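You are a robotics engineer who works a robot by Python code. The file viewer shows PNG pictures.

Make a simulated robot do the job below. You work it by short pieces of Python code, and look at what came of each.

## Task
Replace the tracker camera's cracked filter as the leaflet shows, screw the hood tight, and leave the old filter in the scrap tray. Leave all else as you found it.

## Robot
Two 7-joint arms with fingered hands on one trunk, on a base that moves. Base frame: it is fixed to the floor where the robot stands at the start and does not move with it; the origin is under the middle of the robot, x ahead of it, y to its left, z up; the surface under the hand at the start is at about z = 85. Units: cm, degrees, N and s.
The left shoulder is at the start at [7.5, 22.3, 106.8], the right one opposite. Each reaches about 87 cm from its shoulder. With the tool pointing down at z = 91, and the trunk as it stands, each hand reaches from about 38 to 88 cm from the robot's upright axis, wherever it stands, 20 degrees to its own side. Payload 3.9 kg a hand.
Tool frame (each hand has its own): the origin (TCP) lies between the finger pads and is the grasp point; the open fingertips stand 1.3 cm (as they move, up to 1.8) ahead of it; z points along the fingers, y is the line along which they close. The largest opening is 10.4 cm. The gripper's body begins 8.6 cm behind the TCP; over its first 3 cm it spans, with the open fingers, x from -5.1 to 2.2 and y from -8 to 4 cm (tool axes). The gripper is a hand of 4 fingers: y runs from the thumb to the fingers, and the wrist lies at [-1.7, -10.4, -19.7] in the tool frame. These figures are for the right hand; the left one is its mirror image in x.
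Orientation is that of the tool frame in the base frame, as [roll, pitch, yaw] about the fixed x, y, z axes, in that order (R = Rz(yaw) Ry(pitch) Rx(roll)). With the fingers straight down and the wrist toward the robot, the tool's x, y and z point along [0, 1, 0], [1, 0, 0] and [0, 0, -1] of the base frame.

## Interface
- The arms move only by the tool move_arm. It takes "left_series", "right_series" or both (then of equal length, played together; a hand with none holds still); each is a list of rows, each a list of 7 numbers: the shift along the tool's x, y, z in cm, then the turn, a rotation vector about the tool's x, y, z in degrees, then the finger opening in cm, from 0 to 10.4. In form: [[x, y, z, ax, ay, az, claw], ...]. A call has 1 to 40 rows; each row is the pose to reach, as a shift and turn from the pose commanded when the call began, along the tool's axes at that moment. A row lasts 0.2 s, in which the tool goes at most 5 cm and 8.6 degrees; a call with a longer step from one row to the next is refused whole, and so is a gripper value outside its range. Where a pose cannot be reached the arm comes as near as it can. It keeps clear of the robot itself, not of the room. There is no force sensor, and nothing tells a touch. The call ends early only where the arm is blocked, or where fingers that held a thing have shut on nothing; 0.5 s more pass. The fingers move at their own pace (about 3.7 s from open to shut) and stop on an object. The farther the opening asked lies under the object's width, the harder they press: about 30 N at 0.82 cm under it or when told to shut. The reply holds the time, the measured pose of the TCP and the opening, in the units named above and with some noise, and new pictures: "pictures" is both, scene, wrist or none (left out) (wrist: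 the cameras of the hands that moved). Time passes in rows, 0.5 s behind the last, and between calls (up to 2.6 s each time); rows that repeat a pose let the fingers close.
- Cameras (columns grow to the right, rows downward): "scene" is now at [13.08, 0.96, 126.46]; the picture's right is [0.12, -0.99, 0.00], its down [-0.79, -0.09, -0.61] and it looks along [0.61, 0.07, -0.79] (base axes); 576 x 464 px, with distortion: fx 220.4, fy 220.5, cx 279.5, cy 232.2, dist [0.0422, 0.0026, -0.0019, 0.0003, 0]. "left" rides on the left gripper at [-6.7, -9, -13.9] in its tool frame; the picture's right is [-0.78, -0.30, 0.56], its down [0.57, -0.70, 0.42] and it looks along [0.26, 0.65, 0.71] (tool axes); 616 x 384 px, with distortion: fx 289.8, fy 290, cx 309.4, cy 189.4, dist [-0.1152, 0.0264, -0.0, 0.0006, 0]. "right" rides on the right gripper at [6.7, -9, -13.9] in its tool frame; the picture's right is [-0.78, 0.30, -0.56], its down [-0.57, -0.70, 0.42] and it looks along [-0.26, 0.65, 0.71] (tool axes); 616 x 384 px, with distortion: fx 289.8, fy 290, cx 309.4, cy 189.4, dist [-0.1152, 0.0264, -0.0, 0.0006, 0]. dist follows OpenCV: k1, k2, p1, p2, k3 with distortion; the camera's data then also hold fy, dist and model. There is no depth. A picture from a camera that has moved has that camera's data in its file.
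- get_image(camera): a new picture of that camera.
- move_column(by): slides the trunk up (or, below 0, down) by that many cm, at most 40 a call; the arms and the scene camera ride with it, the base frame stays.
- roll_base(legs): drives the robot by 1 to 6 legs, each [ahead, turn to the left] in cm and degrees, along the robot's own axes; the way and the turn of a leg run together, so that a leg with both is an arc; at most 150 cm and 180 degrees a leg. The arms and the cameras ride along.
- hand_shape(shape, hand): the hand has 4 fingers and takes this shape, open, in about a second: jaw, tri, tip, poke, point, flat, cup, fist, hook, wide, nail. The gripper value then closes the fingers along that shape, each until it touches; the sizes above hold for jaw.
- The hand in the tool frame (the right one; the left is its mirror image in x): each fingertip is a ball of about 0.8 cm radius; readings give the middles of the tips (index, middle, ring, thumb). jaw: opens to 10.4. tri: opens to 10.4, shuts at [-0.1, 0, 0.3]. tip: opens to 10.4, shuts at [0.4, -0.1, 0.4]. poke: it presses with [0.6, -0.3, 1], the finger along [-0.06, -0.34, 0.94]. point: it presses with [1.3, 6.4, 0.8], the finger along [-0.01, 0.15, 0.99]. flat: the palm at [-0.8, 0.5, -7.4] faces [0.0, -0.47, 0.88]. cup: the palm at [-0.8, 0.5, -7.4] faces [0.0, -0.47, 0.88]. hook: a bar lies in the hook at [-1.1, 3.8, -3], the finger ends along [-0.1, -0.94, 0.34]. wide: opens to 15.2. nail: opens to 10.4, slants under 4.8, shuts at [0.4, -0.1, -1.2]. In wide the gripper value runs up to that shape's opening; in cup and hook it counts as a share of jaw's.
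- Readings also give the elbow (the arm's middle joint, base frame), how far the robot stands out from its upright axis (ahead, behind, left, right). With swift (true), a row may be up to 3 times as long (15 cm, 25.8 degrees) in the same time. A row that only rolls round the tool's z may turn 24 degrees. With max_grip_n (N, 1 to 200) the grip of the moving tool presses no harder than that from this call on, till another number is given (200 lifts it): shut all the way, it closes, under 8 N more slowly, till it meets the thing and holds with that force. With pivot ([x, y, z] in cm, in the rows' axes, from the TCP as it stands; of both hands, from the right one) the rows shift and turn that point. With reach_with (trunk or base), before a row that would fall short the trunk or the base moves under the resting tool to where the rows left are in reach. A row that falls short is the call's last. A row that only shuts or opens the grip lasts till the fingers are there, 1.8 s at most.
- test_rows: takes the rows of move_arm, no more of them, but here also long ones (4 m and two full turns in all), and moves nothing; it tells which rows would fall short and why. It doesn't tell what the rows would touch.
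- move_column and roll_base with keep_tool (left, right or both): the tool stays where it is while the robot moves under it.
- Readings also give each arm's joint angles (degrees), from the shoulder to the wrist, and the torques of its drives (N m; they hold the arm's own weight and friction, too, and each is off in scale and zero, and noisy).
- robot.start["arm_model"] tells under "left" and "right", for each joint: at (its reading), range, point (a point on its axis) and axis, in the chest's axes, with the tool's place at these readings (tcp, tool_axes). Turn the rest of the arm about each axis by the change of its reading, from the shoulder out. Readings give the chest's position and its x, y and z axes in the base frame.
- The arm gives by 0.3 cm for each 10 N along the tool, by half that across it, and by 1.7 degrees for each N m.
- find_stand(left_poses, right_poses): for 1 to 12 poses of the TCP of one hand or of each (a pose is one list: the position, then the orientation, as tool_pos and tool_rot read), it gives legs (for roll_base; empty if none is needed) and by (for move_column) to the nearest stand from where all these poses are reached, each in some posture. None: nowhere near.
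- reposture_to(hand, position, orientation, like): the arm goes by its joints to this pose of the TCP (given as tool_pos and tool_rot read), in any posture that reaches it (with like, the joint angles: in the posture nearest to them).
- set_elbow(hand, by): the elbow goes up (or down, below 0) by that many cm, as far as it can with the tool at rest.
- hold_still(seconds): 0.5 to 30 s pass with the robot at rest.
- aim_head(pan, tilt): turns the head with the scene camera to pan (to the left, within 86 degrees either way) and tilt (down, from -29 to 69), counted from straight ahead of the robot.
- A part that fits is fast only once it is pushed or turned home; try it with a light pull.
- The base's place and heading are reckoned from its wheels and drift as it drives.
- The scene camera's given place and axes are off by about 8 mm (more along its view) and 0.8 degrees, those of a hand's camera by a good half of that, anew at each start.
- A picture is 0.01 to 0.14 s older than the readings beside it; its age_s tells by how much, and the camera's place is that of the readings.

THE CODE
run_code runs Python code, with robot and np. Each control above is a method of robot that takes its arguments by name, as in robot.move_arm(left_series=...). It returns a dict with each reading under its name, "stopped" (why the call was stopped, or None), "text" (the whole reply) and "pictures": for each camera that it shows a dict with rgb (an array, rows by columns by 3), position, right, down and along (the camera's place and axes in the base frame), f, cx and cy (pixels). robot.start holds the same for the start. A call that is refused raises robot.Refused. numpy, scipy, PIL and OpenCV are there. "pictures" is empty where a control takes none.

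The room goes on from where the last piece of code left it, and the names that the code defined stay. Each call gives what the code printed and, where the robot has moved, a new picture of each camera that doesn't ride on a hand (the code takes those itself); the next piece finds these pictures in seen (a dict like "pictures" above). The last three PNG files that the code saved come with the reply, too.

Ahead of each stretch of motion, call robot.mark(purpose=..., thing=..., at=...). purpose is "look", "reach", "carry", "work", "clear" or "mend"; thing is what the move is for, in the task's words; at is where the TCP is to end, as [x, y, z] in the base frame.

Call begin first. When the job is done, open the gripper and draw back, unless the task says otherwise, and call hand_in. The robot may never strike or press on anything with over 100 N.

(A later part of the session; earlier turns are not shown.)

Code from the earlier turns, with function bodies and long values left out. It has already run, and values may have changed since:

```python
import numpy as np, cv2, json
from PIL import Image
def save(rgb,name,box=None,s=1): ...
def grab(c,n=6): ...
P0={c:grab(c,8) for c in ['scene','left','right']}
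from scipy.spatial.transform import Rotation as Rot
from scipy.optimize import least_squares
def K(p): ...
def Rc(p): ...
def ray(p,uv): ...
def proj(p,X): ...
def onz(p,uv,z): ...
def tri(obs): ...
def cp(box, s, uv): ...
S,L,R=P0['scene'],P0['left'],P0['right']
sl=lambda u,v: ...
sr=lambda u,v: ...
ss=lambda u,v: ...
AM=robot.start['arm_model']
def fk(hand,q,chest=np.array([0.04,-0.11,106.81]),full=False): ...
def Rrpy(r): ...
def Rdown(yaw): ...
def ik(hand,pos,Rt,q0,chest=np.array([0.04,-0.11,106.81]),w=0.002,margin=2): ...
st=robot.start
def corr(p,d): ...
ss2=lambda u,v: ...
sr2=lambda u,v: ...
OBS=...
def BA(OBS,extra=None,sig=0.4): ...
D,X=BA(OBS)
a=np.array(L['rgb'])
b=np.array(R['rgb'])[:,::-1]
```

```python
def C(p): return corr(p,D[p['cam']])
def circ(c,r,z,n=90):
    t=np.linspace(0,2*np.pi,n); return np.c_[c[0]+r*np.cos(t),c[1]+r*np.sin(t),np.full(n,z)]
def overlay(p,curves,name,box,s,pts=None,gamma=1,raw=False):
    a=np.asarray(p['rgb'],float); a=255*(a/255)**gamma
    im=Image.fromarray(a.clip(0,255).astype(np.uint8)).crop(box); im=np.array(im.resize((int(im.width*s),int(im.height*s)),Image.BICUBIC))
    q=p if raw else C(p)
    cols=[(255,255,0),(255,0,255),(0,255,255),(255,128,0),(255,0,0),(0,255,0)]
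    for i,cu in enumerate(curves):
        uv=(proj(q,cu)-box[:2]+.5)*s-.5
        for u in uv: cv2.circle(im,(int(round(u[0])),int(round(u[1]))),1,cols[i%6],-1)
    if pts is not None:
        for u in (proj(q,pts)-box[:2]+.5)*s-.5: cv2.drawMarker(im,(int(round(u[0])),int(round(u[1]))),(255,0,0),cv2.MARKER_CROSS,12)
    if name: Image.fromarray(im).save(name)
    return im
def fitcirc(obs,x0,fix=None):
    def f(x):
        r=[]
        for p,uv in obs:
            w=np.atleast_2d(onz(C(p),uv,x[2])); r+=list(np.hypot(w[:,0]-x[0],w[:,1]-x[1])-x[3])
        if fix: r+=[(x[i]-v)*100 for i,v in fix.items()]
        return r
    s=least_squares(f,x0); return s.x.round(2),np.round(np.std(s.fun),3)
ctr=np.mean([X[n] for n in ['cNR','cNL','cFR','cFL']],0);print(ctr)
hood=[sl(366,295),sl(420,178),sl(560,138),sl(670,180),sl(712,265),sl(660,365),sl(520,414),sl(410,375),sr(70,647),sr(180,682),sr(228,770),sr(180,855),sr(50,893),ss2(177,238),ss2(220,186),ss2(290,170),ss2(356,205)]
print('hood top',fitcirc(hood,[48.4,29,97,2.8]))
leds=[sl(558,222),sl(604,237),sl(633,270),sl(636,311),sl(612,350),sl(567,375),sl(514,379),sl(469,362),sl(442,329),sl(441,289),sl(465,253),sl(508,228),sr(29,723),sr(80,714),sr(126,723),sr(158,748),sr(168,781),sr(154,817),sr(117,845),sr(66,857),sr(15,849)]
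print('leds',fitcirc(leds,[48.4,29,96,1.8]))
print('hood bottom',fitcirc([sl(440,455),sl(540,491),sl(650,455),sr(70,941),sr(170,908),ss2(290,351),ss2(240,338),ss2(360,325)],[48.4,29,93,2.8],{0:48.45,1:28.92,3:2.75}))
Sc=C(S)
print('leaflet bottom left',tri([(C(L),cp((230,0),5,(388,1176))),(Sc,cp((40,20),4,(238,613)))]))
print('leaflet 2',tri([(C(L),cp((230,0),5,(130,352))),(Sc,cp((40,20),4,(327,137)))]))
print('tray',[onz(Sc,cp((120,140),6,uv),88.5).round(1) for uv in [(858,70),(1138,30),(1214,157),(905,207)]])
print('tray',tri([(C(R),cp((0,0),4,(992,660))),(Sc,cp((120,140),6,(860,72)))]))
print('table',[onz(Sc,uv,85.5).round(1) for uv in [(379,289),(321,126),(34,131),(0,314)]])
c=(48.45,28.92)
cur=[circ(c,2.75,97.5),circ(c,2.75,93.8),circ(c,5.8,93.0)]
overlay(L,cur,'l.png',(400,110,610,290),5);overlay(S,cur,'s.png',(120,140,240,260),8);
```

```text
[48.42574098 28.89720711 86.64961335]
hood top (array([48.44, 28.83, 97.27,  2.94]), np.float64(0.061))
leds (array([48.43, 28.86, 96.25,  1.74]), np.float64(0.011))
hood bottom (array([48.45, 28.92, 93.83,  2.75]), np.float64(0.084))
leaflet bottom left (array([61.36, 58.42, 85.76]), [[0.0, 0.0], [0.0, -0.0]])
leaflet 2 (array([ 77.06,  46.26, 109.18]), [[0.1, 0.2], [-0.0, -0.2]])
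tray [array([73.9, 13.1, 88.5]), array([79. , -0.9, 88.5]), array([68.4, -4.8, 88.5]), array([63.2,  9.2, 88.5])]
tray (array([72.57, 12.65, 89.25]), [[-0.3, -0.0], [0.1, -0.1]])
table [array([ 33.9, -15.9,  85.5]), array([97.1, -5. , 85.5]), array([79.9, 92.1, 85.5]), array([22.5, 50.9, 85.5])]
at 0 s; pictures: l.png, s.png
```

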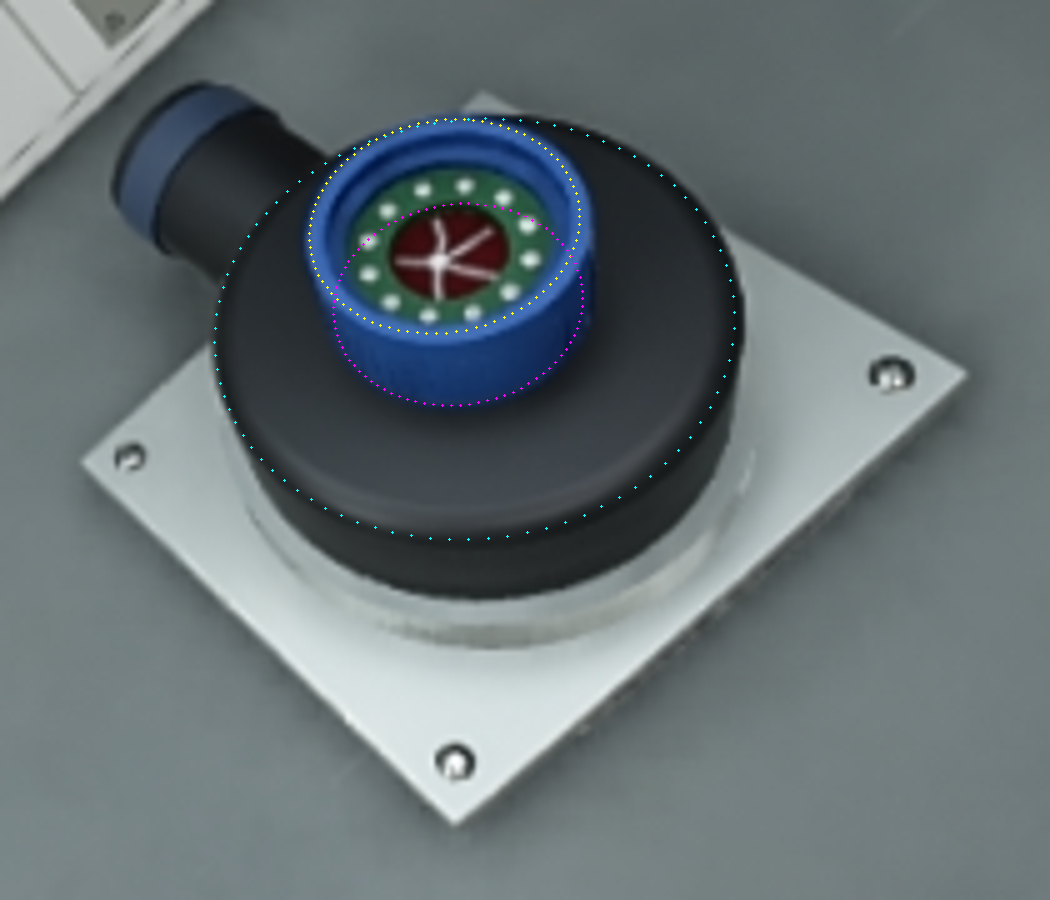

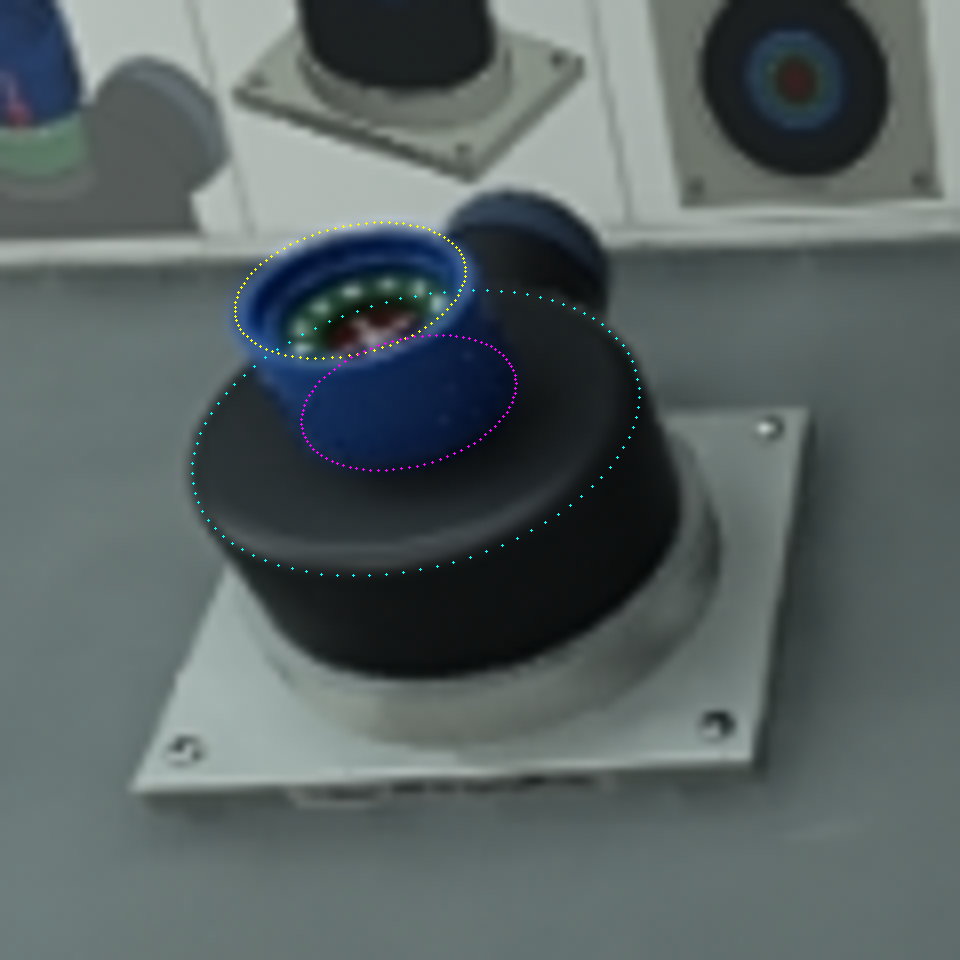

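```python
r=robot.get_image(camera='left');print(r.keys());print(r['text'])
from scipy.spatial.transform import Slerp
CMD={h:[np.array(st[h+'_tool_pos'],float),Rdown(90)] for h in ['left','right']}
GR={'left':10.4,'right':10.4}
def torows(h,path):
    p0,R0=CMD[h]
    return [list(map(float,np.r_[R0.T@(np.array(p)-p0),np.degrees(Rot.from_matrix(R0.T@Rm).as_rotvec()),g])) for p,Rm,g in path]
A=np.array([48.45,28.9,95.7])
path=[(CMD['left'][0]+(A+[0,0,6]-CMD['left'][0])*s,Rdown(90-120*s),10.4) for s in np.linspace(0,1,6)[1:]]+[(A,Rdown(-30),10.4)]+[(A,Rdown(y),10.4) for y in range(-10,171,20)]
t=robot.test_rows(left_series=torows('left',path));print(t['text'])
for dz in [0,10,20]:
    ch=np.array([0.04,-0.11,106.81+dz])
    q,e=ik('left',A,Rdown(90),np.array(st['left_joint angles']),ch)
    for sgn in [1,-1]:
        qq=q.copy()
        for y in range(0,151,10):
            qq,e=ik('left',A,Rdown(90+sgn*y),qq,ch)
            if y%30==0: print(dz,90+sgn*y,qq.round(0),round(e,2),fk('left',qq,ch,full=True)[2][3].round(0))
            if e>1: break
```

```text
dict_keys(['stopped', 'text', 'taken', 'pictures'])
taken
every row is in reach
left fingertips at the last pose, as now bent (base frame): [[50.6, 34.5, 95.4], [48.4, 35.0, 95.3], [46.0, 35.4, 95.7], [47.4, 23.0, 95.6]]
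0 90 [ 11.  70.   6. 139.  60. -91.  46.] 0.0 [14. 49. 98.]
0 120 [  24.   71.  -10.  140.   50. -108.   79.] 0.0 [ 18.  49. 100.]
0 150 [  56.   85.  -44.  137.   67. -113.  119.] 0.0 [ 21.  48. 110.]
0 180 [  98.   83.  -88.  128.   89. -113.  151.] 0.0 [ 24.  45. 119.]
0 210 [ 131.   68. -127.  114.  117. -101.  170.] 0.0 [ 25.  37. 128.]
0 240 [ 137.   50. -145.   94.  146.  -98.  170.] 2.38 [ 27.  30. 130.]
0 90 [ 11.  70.   6. 139.  60. -91.  46.] 0.0 [14. 49. 98.]
0 60 [ 10.  65.  13. 132.  78. -87.  11.] 0.0 [14. 48. 96.]
0 30 [ 18.  62.  12. 121.  95. -94. -20.] 0.0 [17. 47. 96.]
0 0 [  29.   59.    6.  109.  107. -108.  -45.] 0.0 [21. 46. 96.]
0 -30 [  44.   68.  -14.   99.  122. -113.  -72.] 0.0 [ 24.  46. 103.]
0 -60 [  76.   77.  -60.   93.  135. -113. -106.] 0.0 [ 26.  45. 113.]
10 90 [ -0.  61.  -3. 139.  42. -83.  43.] 0.0 [ 10.  47. 103.]
10 120 [  10.   57.  -16.  138.   26. -103.   72.] 0.0 [ 14.  46. 101.]
10 150 [  33.   72.  -40.  136.   44. -113.  117.] 0.0 [ 20.  48. 111.]
10 180 [  70.   77.  -74.  129.   73. -113.  155.] 0.0 [ 25.  46. 120.]
10 210 [ 132.   52. -144.  114.  121.  -79.  170.] 0.01 [ 29.  31. 139.]
10 90 [ -0.  61.  -3. 139.  42. -83.  43.] 0.0 [ 10.  47. 103.]
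10 60 [ -1.  61.   5. 133.  66. -75.   7.] 0.0 [ 10.  48. 103.]
10 30 [  7.  60.   6. 122.  88. -83. -27.] 0.0 [ 13.  47. 103.]
10 0 [ 19.  59.  -0. 110. 101. -97. -54.] 0.0 [ 17.  46. 104.]
10 -30 [  31.   57.   -9.  101.  106. -113.  -77.] 0.0 [ 22.  45. 105.]
10 -60 [  51.   68.  -40.   95.  118. -113. -105.] 0.0 [ 25.  45. 114.]
20 90 [ -7.  51. -12. 132.  26. -72.  38.] 0.0 [  7.  44. 108.]
20 120 [ -1.  41. -20. 129.   5. -92.  64.] 0.0 [  9.  40. 104.]
20 150 [   7.   31.  -24.  121.   -7. -112.   84.] 0.0 [ 14.  36. 102.]
20 180 [  13.  -10.   -3.  103.  -50. -113.   78.] 0.0 [ 16.  17. 100.]
20 210 [  23.  -21.   14.   92.  -64. -113.   96.] 1.98 [ 20.  12. 103.]
20 90 [ -7.  51. -12. 132.  26. -72.  38.] 0.0 [  7.  44. 108.]
20 60 [ -7.  59.  -6. 128.  55. -62.   3.] 0.0 [  7.  47. 111.]
20 30 [  1.  60.  -5. 118.  82. -70. -34.] 0.0 [ 11.  47. 112.]
20 0 [ 14.  59. -10. 107.  96. -86. -63.] 0.0 [ 16.  46. 113.]
20 -30 [  26.   55.  -18.   97.   99. -103.  -87.] 0.0 [ 21.  44. 113.]
20 -60 [  38.   56.  -33.   92.  101. -113. -111.] 0.0 [ 25.  43. 116.]
at 0 s; pictures: scene
```

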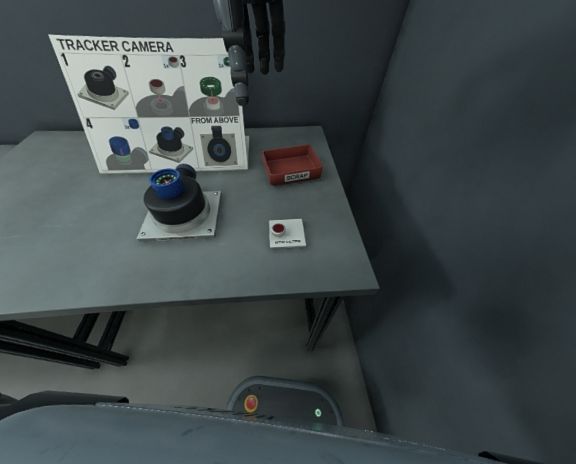

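```python
LOG=[]
def show(r,hs=('left','right')):
    print('t',r['t'],'stopped',r['stopped'],'chest',r['chest position'])
    for h in hs:
        print(h,r[h+'_tool_pos'],r[h+'_tool_rot'],'w',r[h+'_gripper_width'],'cmd',CMD[h][0].round(2),Rot.from_matrix(CMD[h][1]).as_euler('xyz',degrees=True).round(1))
        print('   tips',r[h+'_fingertips']);print('   q',r[h+'_joint angles'],'tau',r[h+'_joint torques'],'elbow',r[h+'_elbow'])
def run(left=None,right=None,quiet=False,**kw):
    a={};P={'left':left,'right':right}
    n=max(len(v) for v in P.values() if v)
    for h,v in P.items():
        if v:
            v=list(v)+[v[-1]]*(n-len(v)); P[h]=v; a[h+'_series']=torows(h,v)
    r=robot.move_arm(**a,**kw); LOG.append(r)
    for h,v in P.items():
        if v:
            if r['stopped']: CMD[h]=[np.array(r[h+'_tool_pos'],float),Rrpy(r[h+'_tool_rot'])]
            else: CMD[h]=[np.array(v[-1][0],float),v[-1][1]]
            GR[h]=v[-1][2]
    if r['stopped']: print(r['text'])
    elif not quiet: show(r,[h for h in P if P[h]])
    return r
def ease(n,a=0.25):
    t=np.linspace(0,1,n+1)[1:]; v=1/(1-a)
    return np.where(t<a,v*t*t/(2*a),np.where(t>1-a,1-v*(1-t)**2/(2*a),v*(t-a/2)))
def curve(pts,rad=3.0):
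    pts=[np.array(p,float) for p in pts]; out=[pts[0]]
    for i in range(1,len(pts)-1):
        a,b,c=pts[i-1],pts[i],pts[i+1]
        la,lc=np.linalg.norm(a-b),np.linalg.norm(c-b)
        ra=min(rad,la*(0.5 if i>1 else 0.6)); rc=min(rad,lc*(0.5 if i<len(pts)-2 else 0.6))
        p0=b+(a-b)/la*ra;p2=b+(c-b)/lc*rc
        for t in np.linspace(0,1,12): out.append((1-t)**2*p0+2*t*(1-t)*b+t*t*p2)
    out.append(pts[-1]); out=np.array(out)
    s=np.r_[0,np.cumsum(np.linalg.norm(np.diff(out,axis=0),axis=1))]
    return out,s
def mk(h,pts,Rend=None,g=None,v=3.0,w=8.0,rad=3.0,rr=(0,1),gr=(0,1),n=None,start=None,a=0.25):
    p0,R0,g0=start if start else (CMD[h][0],CMD[h][1],GR[h])
    if Rend is None: Rend=R0
    elif np.isscalar(Rend): Rend=Rdown(Rend)
    if g is None: g=g0
    out,s=curve([p0]+list(pts),rad); rv=Rot.from_matrix(R0.T@Rend).as_rotvec(); ang=np.degrees(np.linalg.norm(rv))
    if n is None: n=max(2,int(np.ceil(max(s[-1]/v,ang/w/(rr[1]-rr[0]))/(1-a))))
    path=[]
    for u in ease(n,a):
        p=np.array([np.interp(u*s[-1],s,out[:,k]) for k in range(3)]) if s[-1]>1e-9 else out[-1]
        ur=np.clip((u-rr[0])/(rr[1]-rr[0]),0,1); ug=np.clip((u-gr[0])/(gr[1]-gr[0]),0,1)
        path.append((p,R0@Rot.from_rotvec(rv*ur).as_matrix(),float(g0+(g-g0)*ug)))
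    return path
def G(c,n=6):
    p=grab(c,n);p['cam']=c;return p
robot.mark(purpose='reach',thing='hood',at=[48.45,28.9,95.7])
r=robot.hand_shape(shape='tri',hand='left');LOG.append(r);show(r)
r=run(left=mk('left',[[48.45,28.9,104],[48.45,28.9,101]],-30,9.0,a=0.15))
L1=G('left');S1=G('scene');R1=G('right')
save(L1['rgb'],'l.png',None,2);save(R1['rgb'],'r.png',None,2)
```

```text
t 0.9 stopped None chest [0.03, -0.11, 106.81]
left [40.89, 44.75, 114.88] [179.9, -0.1, 90.0] w 10.39 cmd [ 40.89  44.75 114.88] [180.   0.  90.]
   tips [[-1.15, 6.0, 0.37], [1.14, 5.98, 0.43], [3.01, -0.8, -4.91], [0.02, -5.98, 0.1]]
   q [13.8, 79.8, 43.9, 116.9, 88.3, -112.6, 23.9] tau [9.24, 11.43, 6.11, -0.81, -0.9, 0.66, -0.21] elbow [12.31, 50.79, 104.64]
right [50.22, 9.01, 113.85] [180.0, 0.1, 90.1] w 10.37 cmd [ 50.22   9.01 113.84] [180.   0.  90.]
   tips [[1.29, 5.96, 0.36], [-1.11, 6.04, 0.39], [-3.55, 5.83, 0.0], [-0.05, -5.99, 0.09]]
   q [113.9, 37.7, -62.6, 80.8, -99.7, 97.9, -113.6] tau [14.46, 5.92, 8.37, -5.13, -0.1, -0.34, 0.08] elbow [33.76, -25.12, 123.91]
t 5.0 stopped None chest [-0.07, 0.01, 107.16]
left [48.43, 28.95, 100.88] [179.9, 0.2, -29.9] w 9.15 cmd [ 48.45  28.9  101.  ] [180.   0. -30.]
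   tips [[-1.23, 5.29, 0.4], [1.15, 5.31, 0.41], [3.02, -0.68, -5.43], [-0.02, -5.39, 0.38]]
   q [55.6, 75.4, -24.7, 95.2, 130.8, -111.3, -72.0] tau [17.71, 8.02, 8.24, -0.32, 0.12, 0.09, -0.26] elbow [23.46, 46.88, 108.61]
at 5 s; pictures: scene, l.png, r.png
```

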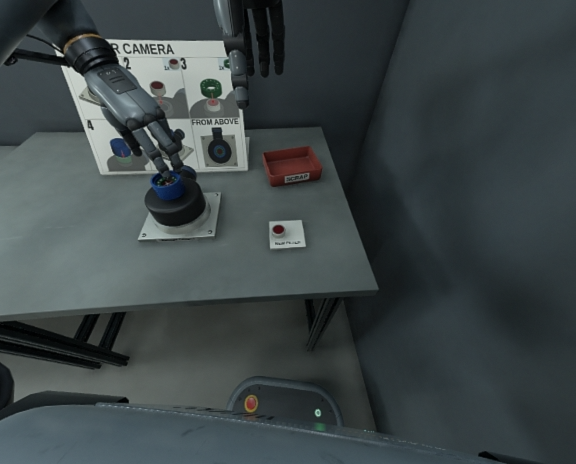

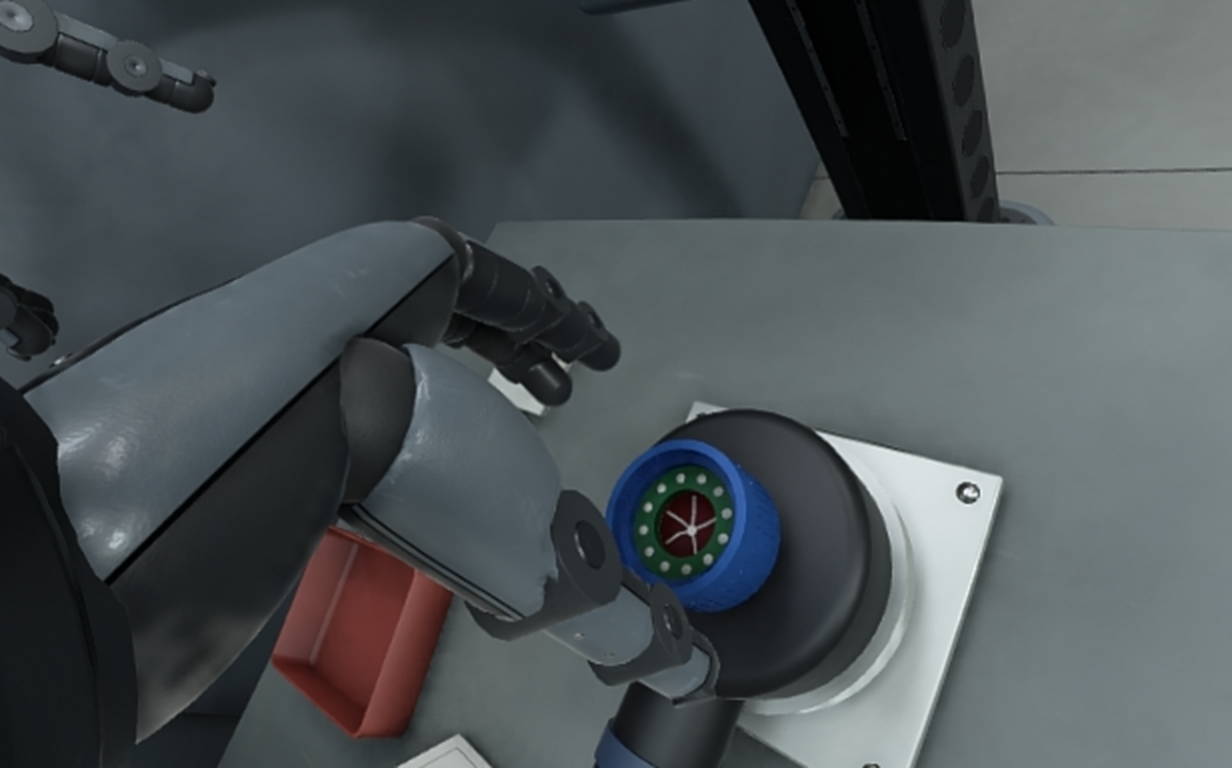

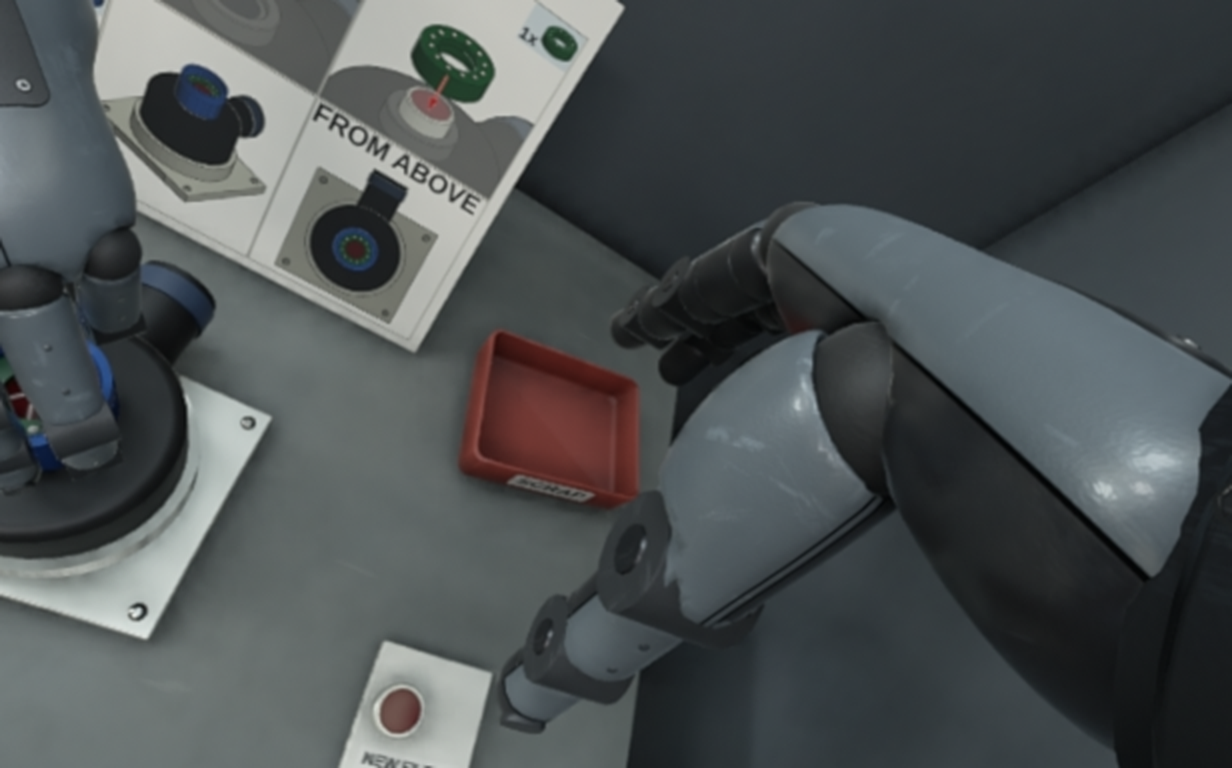

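```python
c=(48.44,28.87)
cur=[circ(c,2.95,97.27),circ(c,2.95,94.0),circ(c,1.74,96.25)]
overlay(L1,cur,'l.png',(290,190,510,384),6,pts=np.array(list(X.values())))
overlay(L1,cur,'l2.png',(120,170,320,384),6,pts=np.array(list(X.values())));
print(L1['position'],S1['position'],R1['position'],R['position'])
```

```text
[ 47.21  40.07 114.94] [ 13.07   0.96 126.85] [ 41.4   15.54 127.78] [ 41.38  15.51 127.82]
at 5 s; pictures: l.png, l2.png
```

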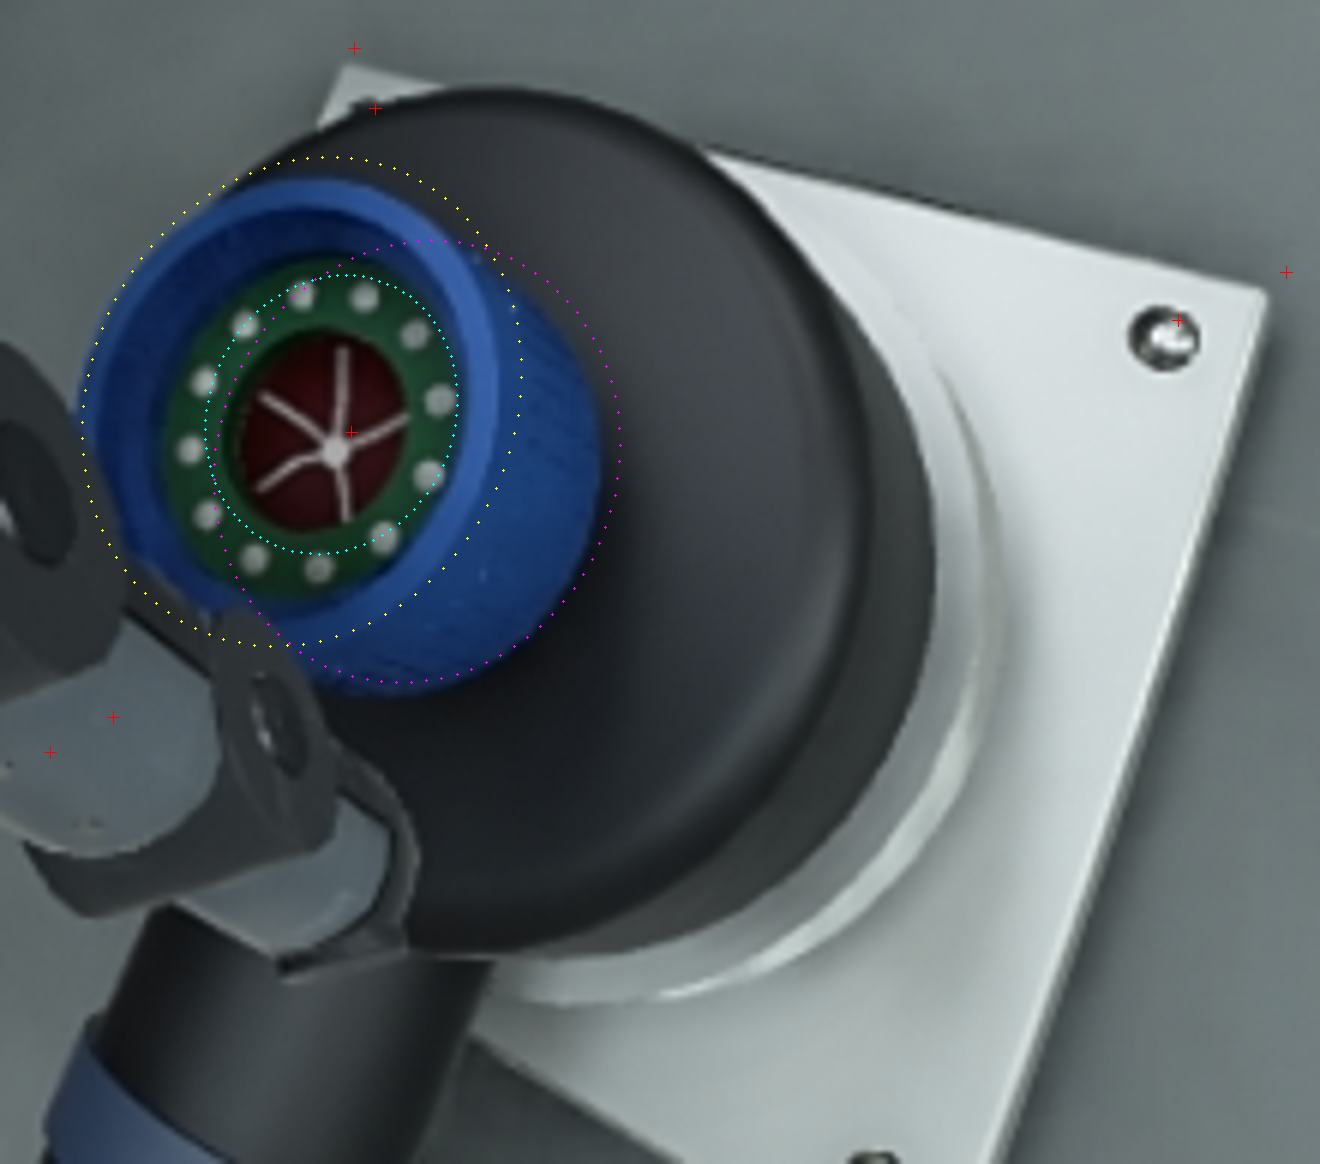

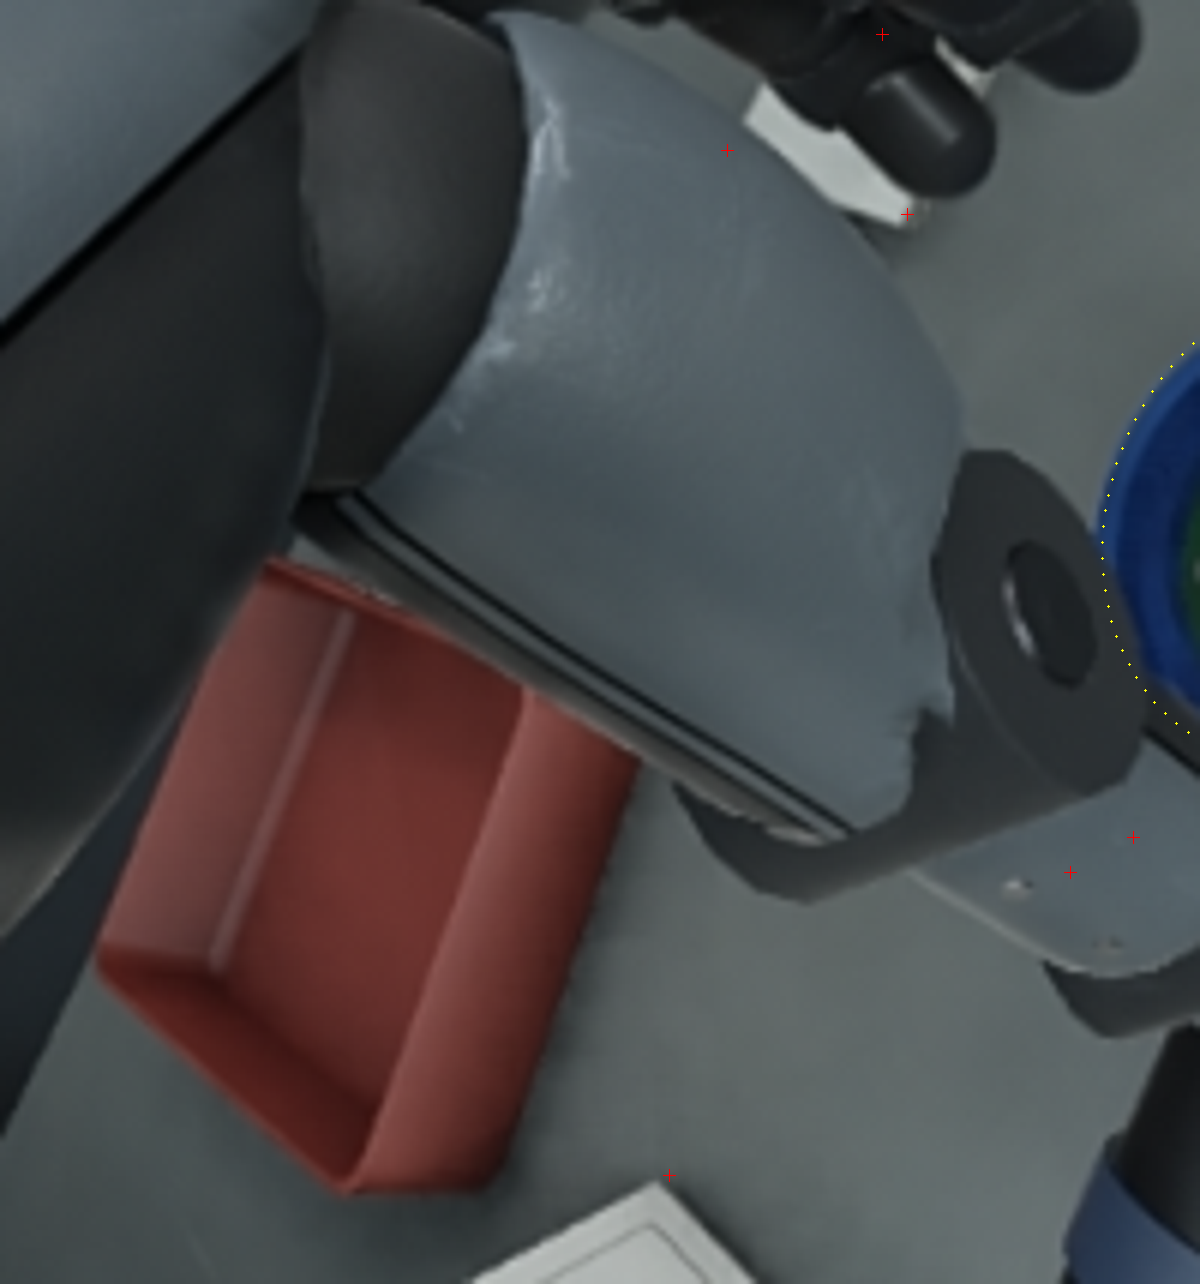

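```python
l1=lambda u,v:(L1,cp((290,190),6,(u,v)))
l1b=lambda u,v:(L1,cp((120,170),6,(u,v)))
OBS['cNR'].append(l1(342,63));OBS['cNL'].append(l1(1269,289));OBS['sNL'].append(l1(1164,338));OBS['crack'].append(l1(335,452))
OBS['leafR'].append(l1b(657,1180));OBS['cardFL'].append(l1b(905,229))
def blobs(p,c,z,r=1.74,guess=None):
    # LED centroids near guessed pixels
    a=np.asarray(p['rgb'],float); w=a[...,0]; out=[]
    for u in guess:
        u=np.array(u,float)
        dist=np.linalg.norm(np.array(p['position'])-[c[0],c[1],z]); rad=max(2.2,0.33*p['f']/dist)
        for it in range(4):
            yy,xx=np.mgrid[0:a.shape[0],0:a.shape[1]]; m=np.hypot(xx-u[0],yy-u[1])<rad
            v=w[m]; lo,hi=np.percentile(v,15),v.max(); ww=np.clip((v-lo)/(hi-lo)-0.15,0,0.45)
            u=np.array([(xx[m]*ww).sum(),(yy[m]*ww).sum()])/ww.sum()
        out.append(u)
    return out
leds+= [l1(*u) for u in [(302,294),(364,297),(414,334),(439,399),(428,475),(384,538),(319,568),(254,558),(207,514),(189,449),(203,381),(245,325)]]
LED=[(p,blobs(p,c,96.25,guess=[uv])[0]) for p,uv in leds]
TIPS=[] # (picture, uv, base-frame point)
def tipw(r,h,i): return np.array(r[h+'_tool_pos'])+Rrpy(r[h+'_tool_rot'])@np.array(r[h+'_fingertips'][i])
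TIPS+= [l1b(942,143)+(tipw(r,'left',1),), l1b(1085,36)+(tipw(r,'left',0),)]
rL1=r
def BA2(sig=0.4,verbose=True,usetips=True):
    names=[n for n in OBS if len(OBS[n])>1]; cams=['scene','left','right']
    views={}
    for n in names:
        for p,uv in OBS[n]: views[id(p)]=p
    for p,uv in LED: views[id(p)]=p
    vk=list(views); nv=len(vk); nn=len(names)
    x0=np.r_[np.concatenate([D[c] for c in cams]),np.concatenate([X[n] if n in X else tri([(C(p),uv) for p,uv in OBS[n]])[0] for n in names]),LEDP,np.zeros(6*nv)]
    pri=np.r_[[.6,.6,.9,.6,.6,.6],[.35,.35,.5,.35,.35,.35],[.35,.35,.5,.35,.35,.35]]
    o=18+3*nn
    def f(x):
        Dd={c:x[6*i:6*i+6] for i,c in enumerate(cams)}; Xx={n:x[18+3*i:21+3*i] for i,n in enumerate(names)}
        lp=x[o:o+5]; dv=x[o+5:].reshape(-1,6)
        r=[x[:18]/pri,(dv/np.array([.04,.04,.04,.07,.07,.07])).ravel()]
        cache={k:corr(views[k],Dd[views[k]['cam']]+dv[i]) for i,k in enumerate(vk)}
        for n in names:
            for p,uv in OBS[n]: r.append((proj(cache[id(p)],Xx[n])[0]-uv)/sig)
        t=np.radians(lp[4]+30*np.arange(12)); Pl=np.c_[lp[0]+lp[3]*np.cos(t),lp[1]+lp[3]*np.sin(t),np.full(12,lp[2])]
        pc={}
        for p,uv in LED:
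            if id(p) not in pc: pc[id(p)]=proj(cache[id(p)],Pl)
            d=pc[id(p)]-uv; r.append(d[np.argmin(np.hypot(*d.T))]/sig)
        if usetips:
            for p,uv,w in TIPS: r.append((proj(corr(p,Dd[p['cam']]),w)[0]-uv)/2.0)
        for grp in (['sNR','sNL','sFR','sFL'],['cNR','cNL','cFR','cFL'],['cardFL','cardFR']):
            z=np.array([Xx[n][2] for n in grp]); r.append((z-z.mean())/0.02)
        return np.concatenate(r)
    s=least_squares(f,x0,loss='soft_l1',f_scale=2,max_nfev=25)
    sd=np.sqrt(np.diag(np.linalg.inv(s.jac.T@s.jac)))
    for i,c in enumerate(cams): D[c]=s.x[6*i:6*i+6]; print(c,D[c].round(2),sd[6*i:6*i+6].round(2))
    for i,n in enumerate(names):
        X[n]=s.x[18+3*i:21+3*i]
        if verbose: print(n,X[n].round(2),sd[18+3*i:21+3*i].round(2),[np.round(proj(C(p),X[n])[0]-uv,1).tolist() for p,uv in OBS[n]])
    LEDP[:]=s.x[o:o+5]; print('LED',LEDP.round(2),sd[o:o+5].round(2),'cost',s.cost,len(s.fun))
    print('tips',[np.round(proj(C(p),w)[0]-uv,1).tolist() for p,uv,w in TIPS])
w=onz(C(L),LED[0][1],96.25);LEDP=np.array([48.43,28.86,96.25,1.74,np.degrees(np.arctan2(w[1]-28.86,w[0]-48.43))%30])
BA2(usetips=False);BA2(verbose=False)
```

```text
scene [ 0.23 -0.35  0.68  0.74  0.02  0.48] [0.34 0.35 0.34 0.31 0.33 0.25]
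left [-0.08  0.16 -0.23 -0.23  0.13 -0.08] [0.17 0.15 0.22 0.17 0.15 0.19]
right [ 0.31  0.22  0.36 -0.05  0.4  -0.09] [0.23 0.18 0.24 0.2  0.22 0.22]
sNR [43.64 20.45 86.69] [0.09 0.12 0.38] [[-0.0, 0.0], [0.1, 0.1], [0.0, -0.1]]
sNL [41.14 34.86 86.7 ] [0.06 0.06 0.38] [[-0.1, 0.2], [0.1, 0.1], [-0.1, -0.1]]
sFR [56.05 22.56 86.7 ] [0.14 0.13 0.38] [[0.2, -0.0], [-0.0, 0.1]]
sFL [53.62 37.01 86.7 ] [0.11 0.09 0.38] [[-0.1, 0.0], [0.1, 0.2]]
cNR [42.7 19.1 86.5] [0.09 0.12 0.38] [[0.1, -0.1], [0.2, -0.1], [-0.0, -0.2], [0.3, -0.2]]
cFR [57.44 21.65 86.5 ] [0.14 0.13 0.38] [[-0.1, 0.1], [0.3, 0.2], [-0.2, 0.1]]
cFL [54.53 38.34 86.5 ] [0.12 0.1  0.38] [[0.1, 0.3], [0.3, -0.0]]
cNL [39.78 35.81 86.5 ] [0.06 0.06 0.38] [[0.1, 0.0], [0.1, -0.0], [0.1, -0.1]]
crack [48.71 28.91 95.66] [0.08 0.08 0.34] [[-0.2, 0.2], [0.3, 0.1], [0.2, -0.3], [0.1, -0.2]]
leafR [68.66 16.6  85.8 ] [0.24 0.19 0.41] [[0.4, 0.3], [0.1, 0.0], [-0.0, -0.5], [0.0, 0.1]]
newf [45.2   4.8  87.79] [0.15 0.22 0.41] [[0.2, 0.0], [-0.1, -0.0]]
cardFL [48.71  7.48 86.13] [0.14 0.2  0.39] [[-0.1, -0.0], [0.1, 0.2], [-0.3, -0.0]]
cardFR [50.01 -0.43 86.13] [0.17 0.26 0.39] [[0.2, -0.0], [-0.1, 0.1]]
LED [48.6  28.7  96.14  1.74  9.72] [0.08 0.07 0.34 0.01 0.31] cost 9.020103264221358 192
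tips [[3.2, 0.2], [3.6, -0.3]]
scene [ 0.18 -0.23  0.84  0.7   0.05  0.52] [0.33 0.32 0.3  0.31 0.33 0.25]
left [ 0.04  0.22 -0.05 -0.21  0.18 -0.01] [0.09 0.09 0.13 0.17 0.15 0.18]
right [ 0.17  0.32  0.49 -0.1   0.42 -0.07] [0.18 0.15 0.15 0.19 0.22 0.22]
LED [48.57 28.7  95.95  1.74  9.66] [0.07 0.07 0.19 0.01 0.3 ] cost 10.15365914184458 196
tips [[1.1, -0.5], [1.6, -1.2]]
at 5 s; pictures: none, as the robot has not moved
```

```python
AX=np.array([48.58,28.70])
p=mk('left',[[AX[0],AX[1],95.65]],g=7.8,v=2.0)
p+=[(p[-1][0],p[-1][1],4.6)]
r=run(left=p); rL2=r
L2=G('left');R2=G('right');S2=G('scene')
cur=[circ(AX,2.95,97.0),circ(AX,2.95,93.75),circ(AX,1.74,95.95)]
overlay(L2,cur,'l.png',(230,150,450,384),5,pts=np.array([tipw(r,'left',i) for i in (0,1,3)]))
overlay(S2,cur,'s.png',(120,140,240,260),8,pts=np.array([tipw(r,'left',i) for i in (0,1,3)]));
```

```text
t 7.6 stopped None chest [-0.08, -0.03, 107.15]
left [48.53, 28.71, 95.63] [-180.0, 0.2, -29.7] w 4.6 cmd [48.58 28.7  95.65] [180.   0. -30.]
   tips [[-1.03, 3.32, 0.45], [1.16, 3.11, 0.42], [3.07, -0.77, -6.04], [0.06, -3.34, 0.35]]
   q [49.2, 74.8, -25.6, 98.3, 126.8, -106.4, -75.7] tau [16.9, 9.24, 8.4, 0.25, -0.49, 0.04, -0.34] elbow [22.96, 47.17, 106.49]
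at 8 s; pictures: scene, l.png, s.png
```

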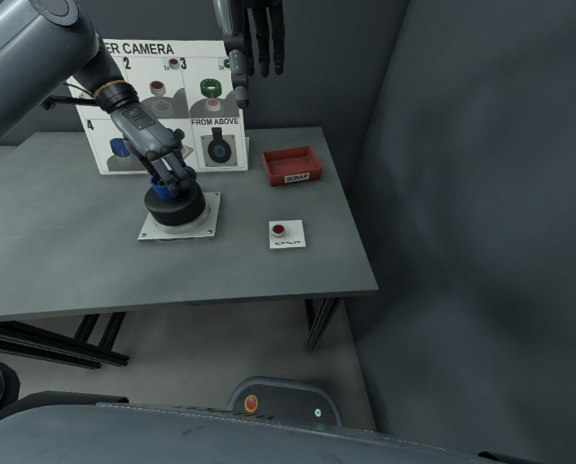

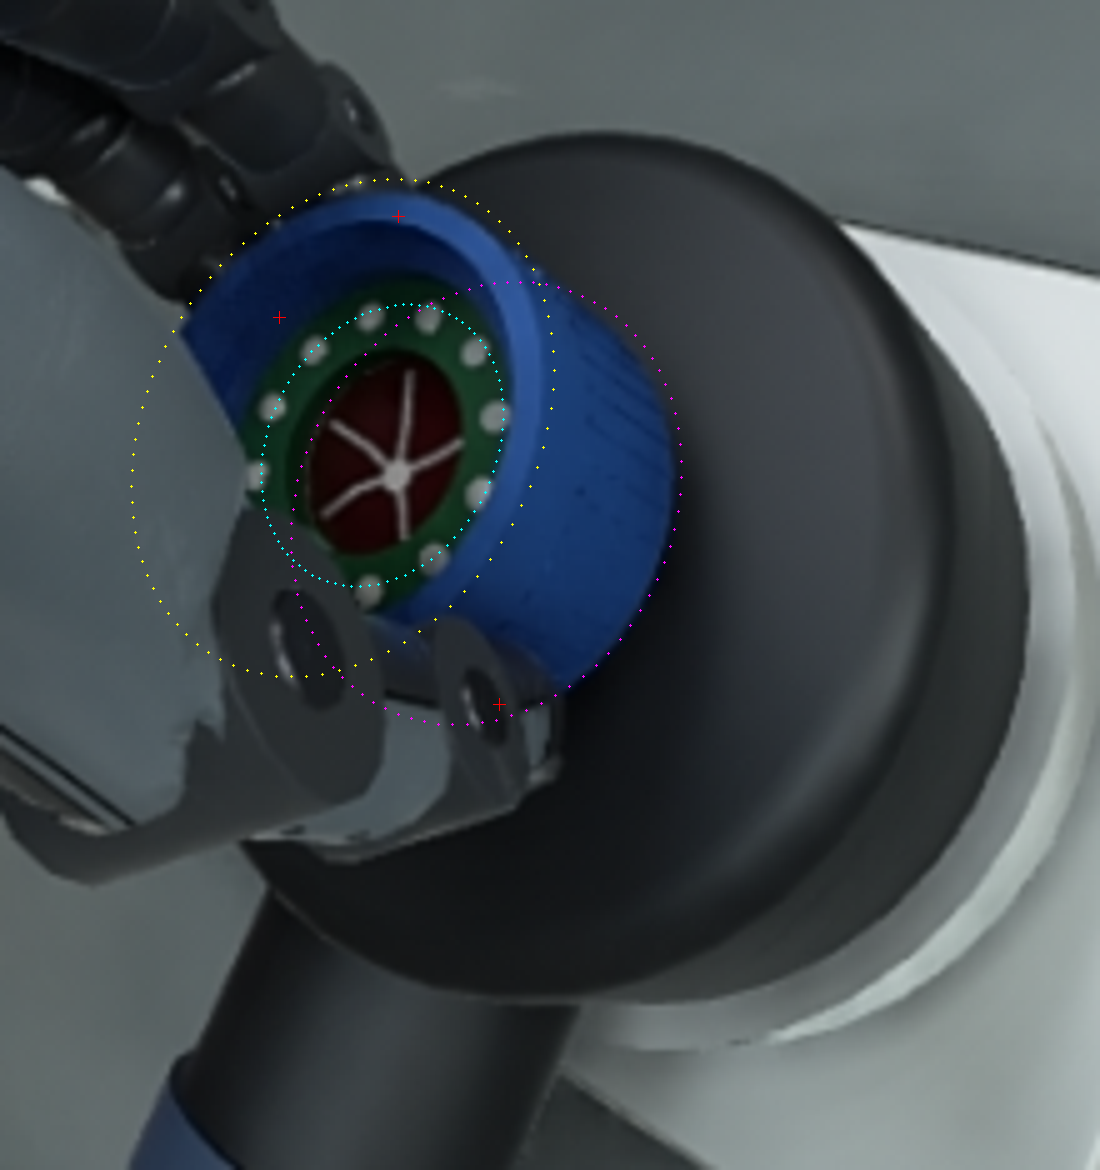

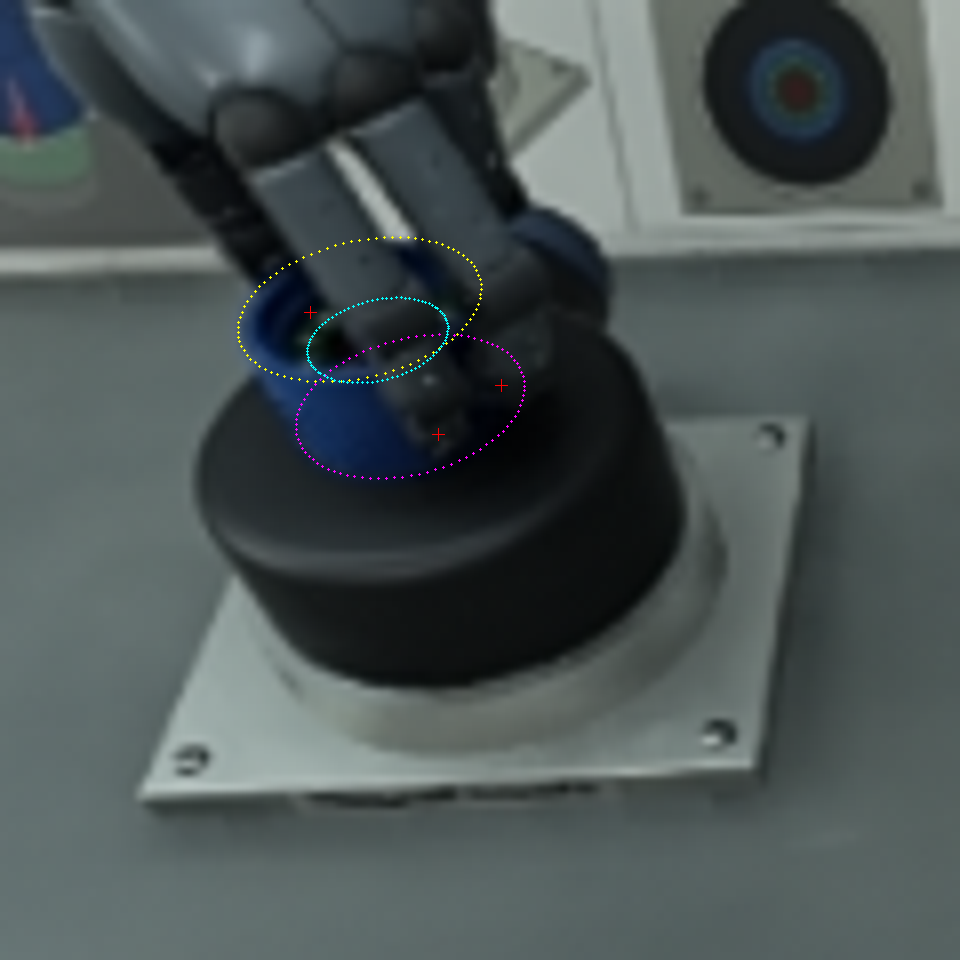

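```python
def yawof(h): 
    Rm=CMD[h][1]; return np.degrees(np.arctan2(Rm[1,0],Rm[0,0]))
def turn(h,y0,y1,z0,z1,g,w=12,off=(0,0),a=0.2,ax=None):
    ax=AX if ax is None else ax
    n=max(2,int(np.ceil(abs(y1-y0)/w/(1-a)))); out=[]
    for u in ease(n,a):
        Rm=Rdown(y0+(y1-y0)*u)
        out.append((np.r_[ax,z0+(z1-z0)*u]-Rm@np.array([off[0],off[1],0]),Rm,g))
    return out
robot.mark(purpose='work',thing='hood',at=[48.58,28.7,95.7])
p=[(CMD['left'][0],CMD['left'][1],3.5)]+turn('left',-30,-6,95.65,95.67,3.5,w=7)
r=run(left=p)
L3=G('left');S3=G('scene');R3=G('right')
overlay(L3,cur,'l.png',(230,150,450,384),5,pts=np.array([tipw(r,'left',i) for i in (0,1,3)]))
overlay(S3,cur,'s.png',(120,140,240,260),8,pts=np.array([tipw(r,'left',i) for i in (0,1,3)]));
```

```text
t 9.3 stopped None chest [-0.0, 0.04, 106.92]
left [48.53, 28.68, 95.65] [-179.9, 0.1, -6.4] w 4.28 cmd [48.58 28.7  95.67] [180.   0.  -6.]
   tips [[-1.03, 3.32, 0.45], [1.04, 3.2, 0.42], [3.02, -0.52, -6.39], [0.06, -3.34, 0.35]]
   q [42.6, 84.9, -23.1, 105.8, 128.2, -89.1, -60.3] tau [16.35, 8.66, 9.31, -1.9, -0.28, 0.16, -0.31] elbow [18.86, 49.34, 108.45]
at 9 s; pictures: scene, l.png, s.png
```

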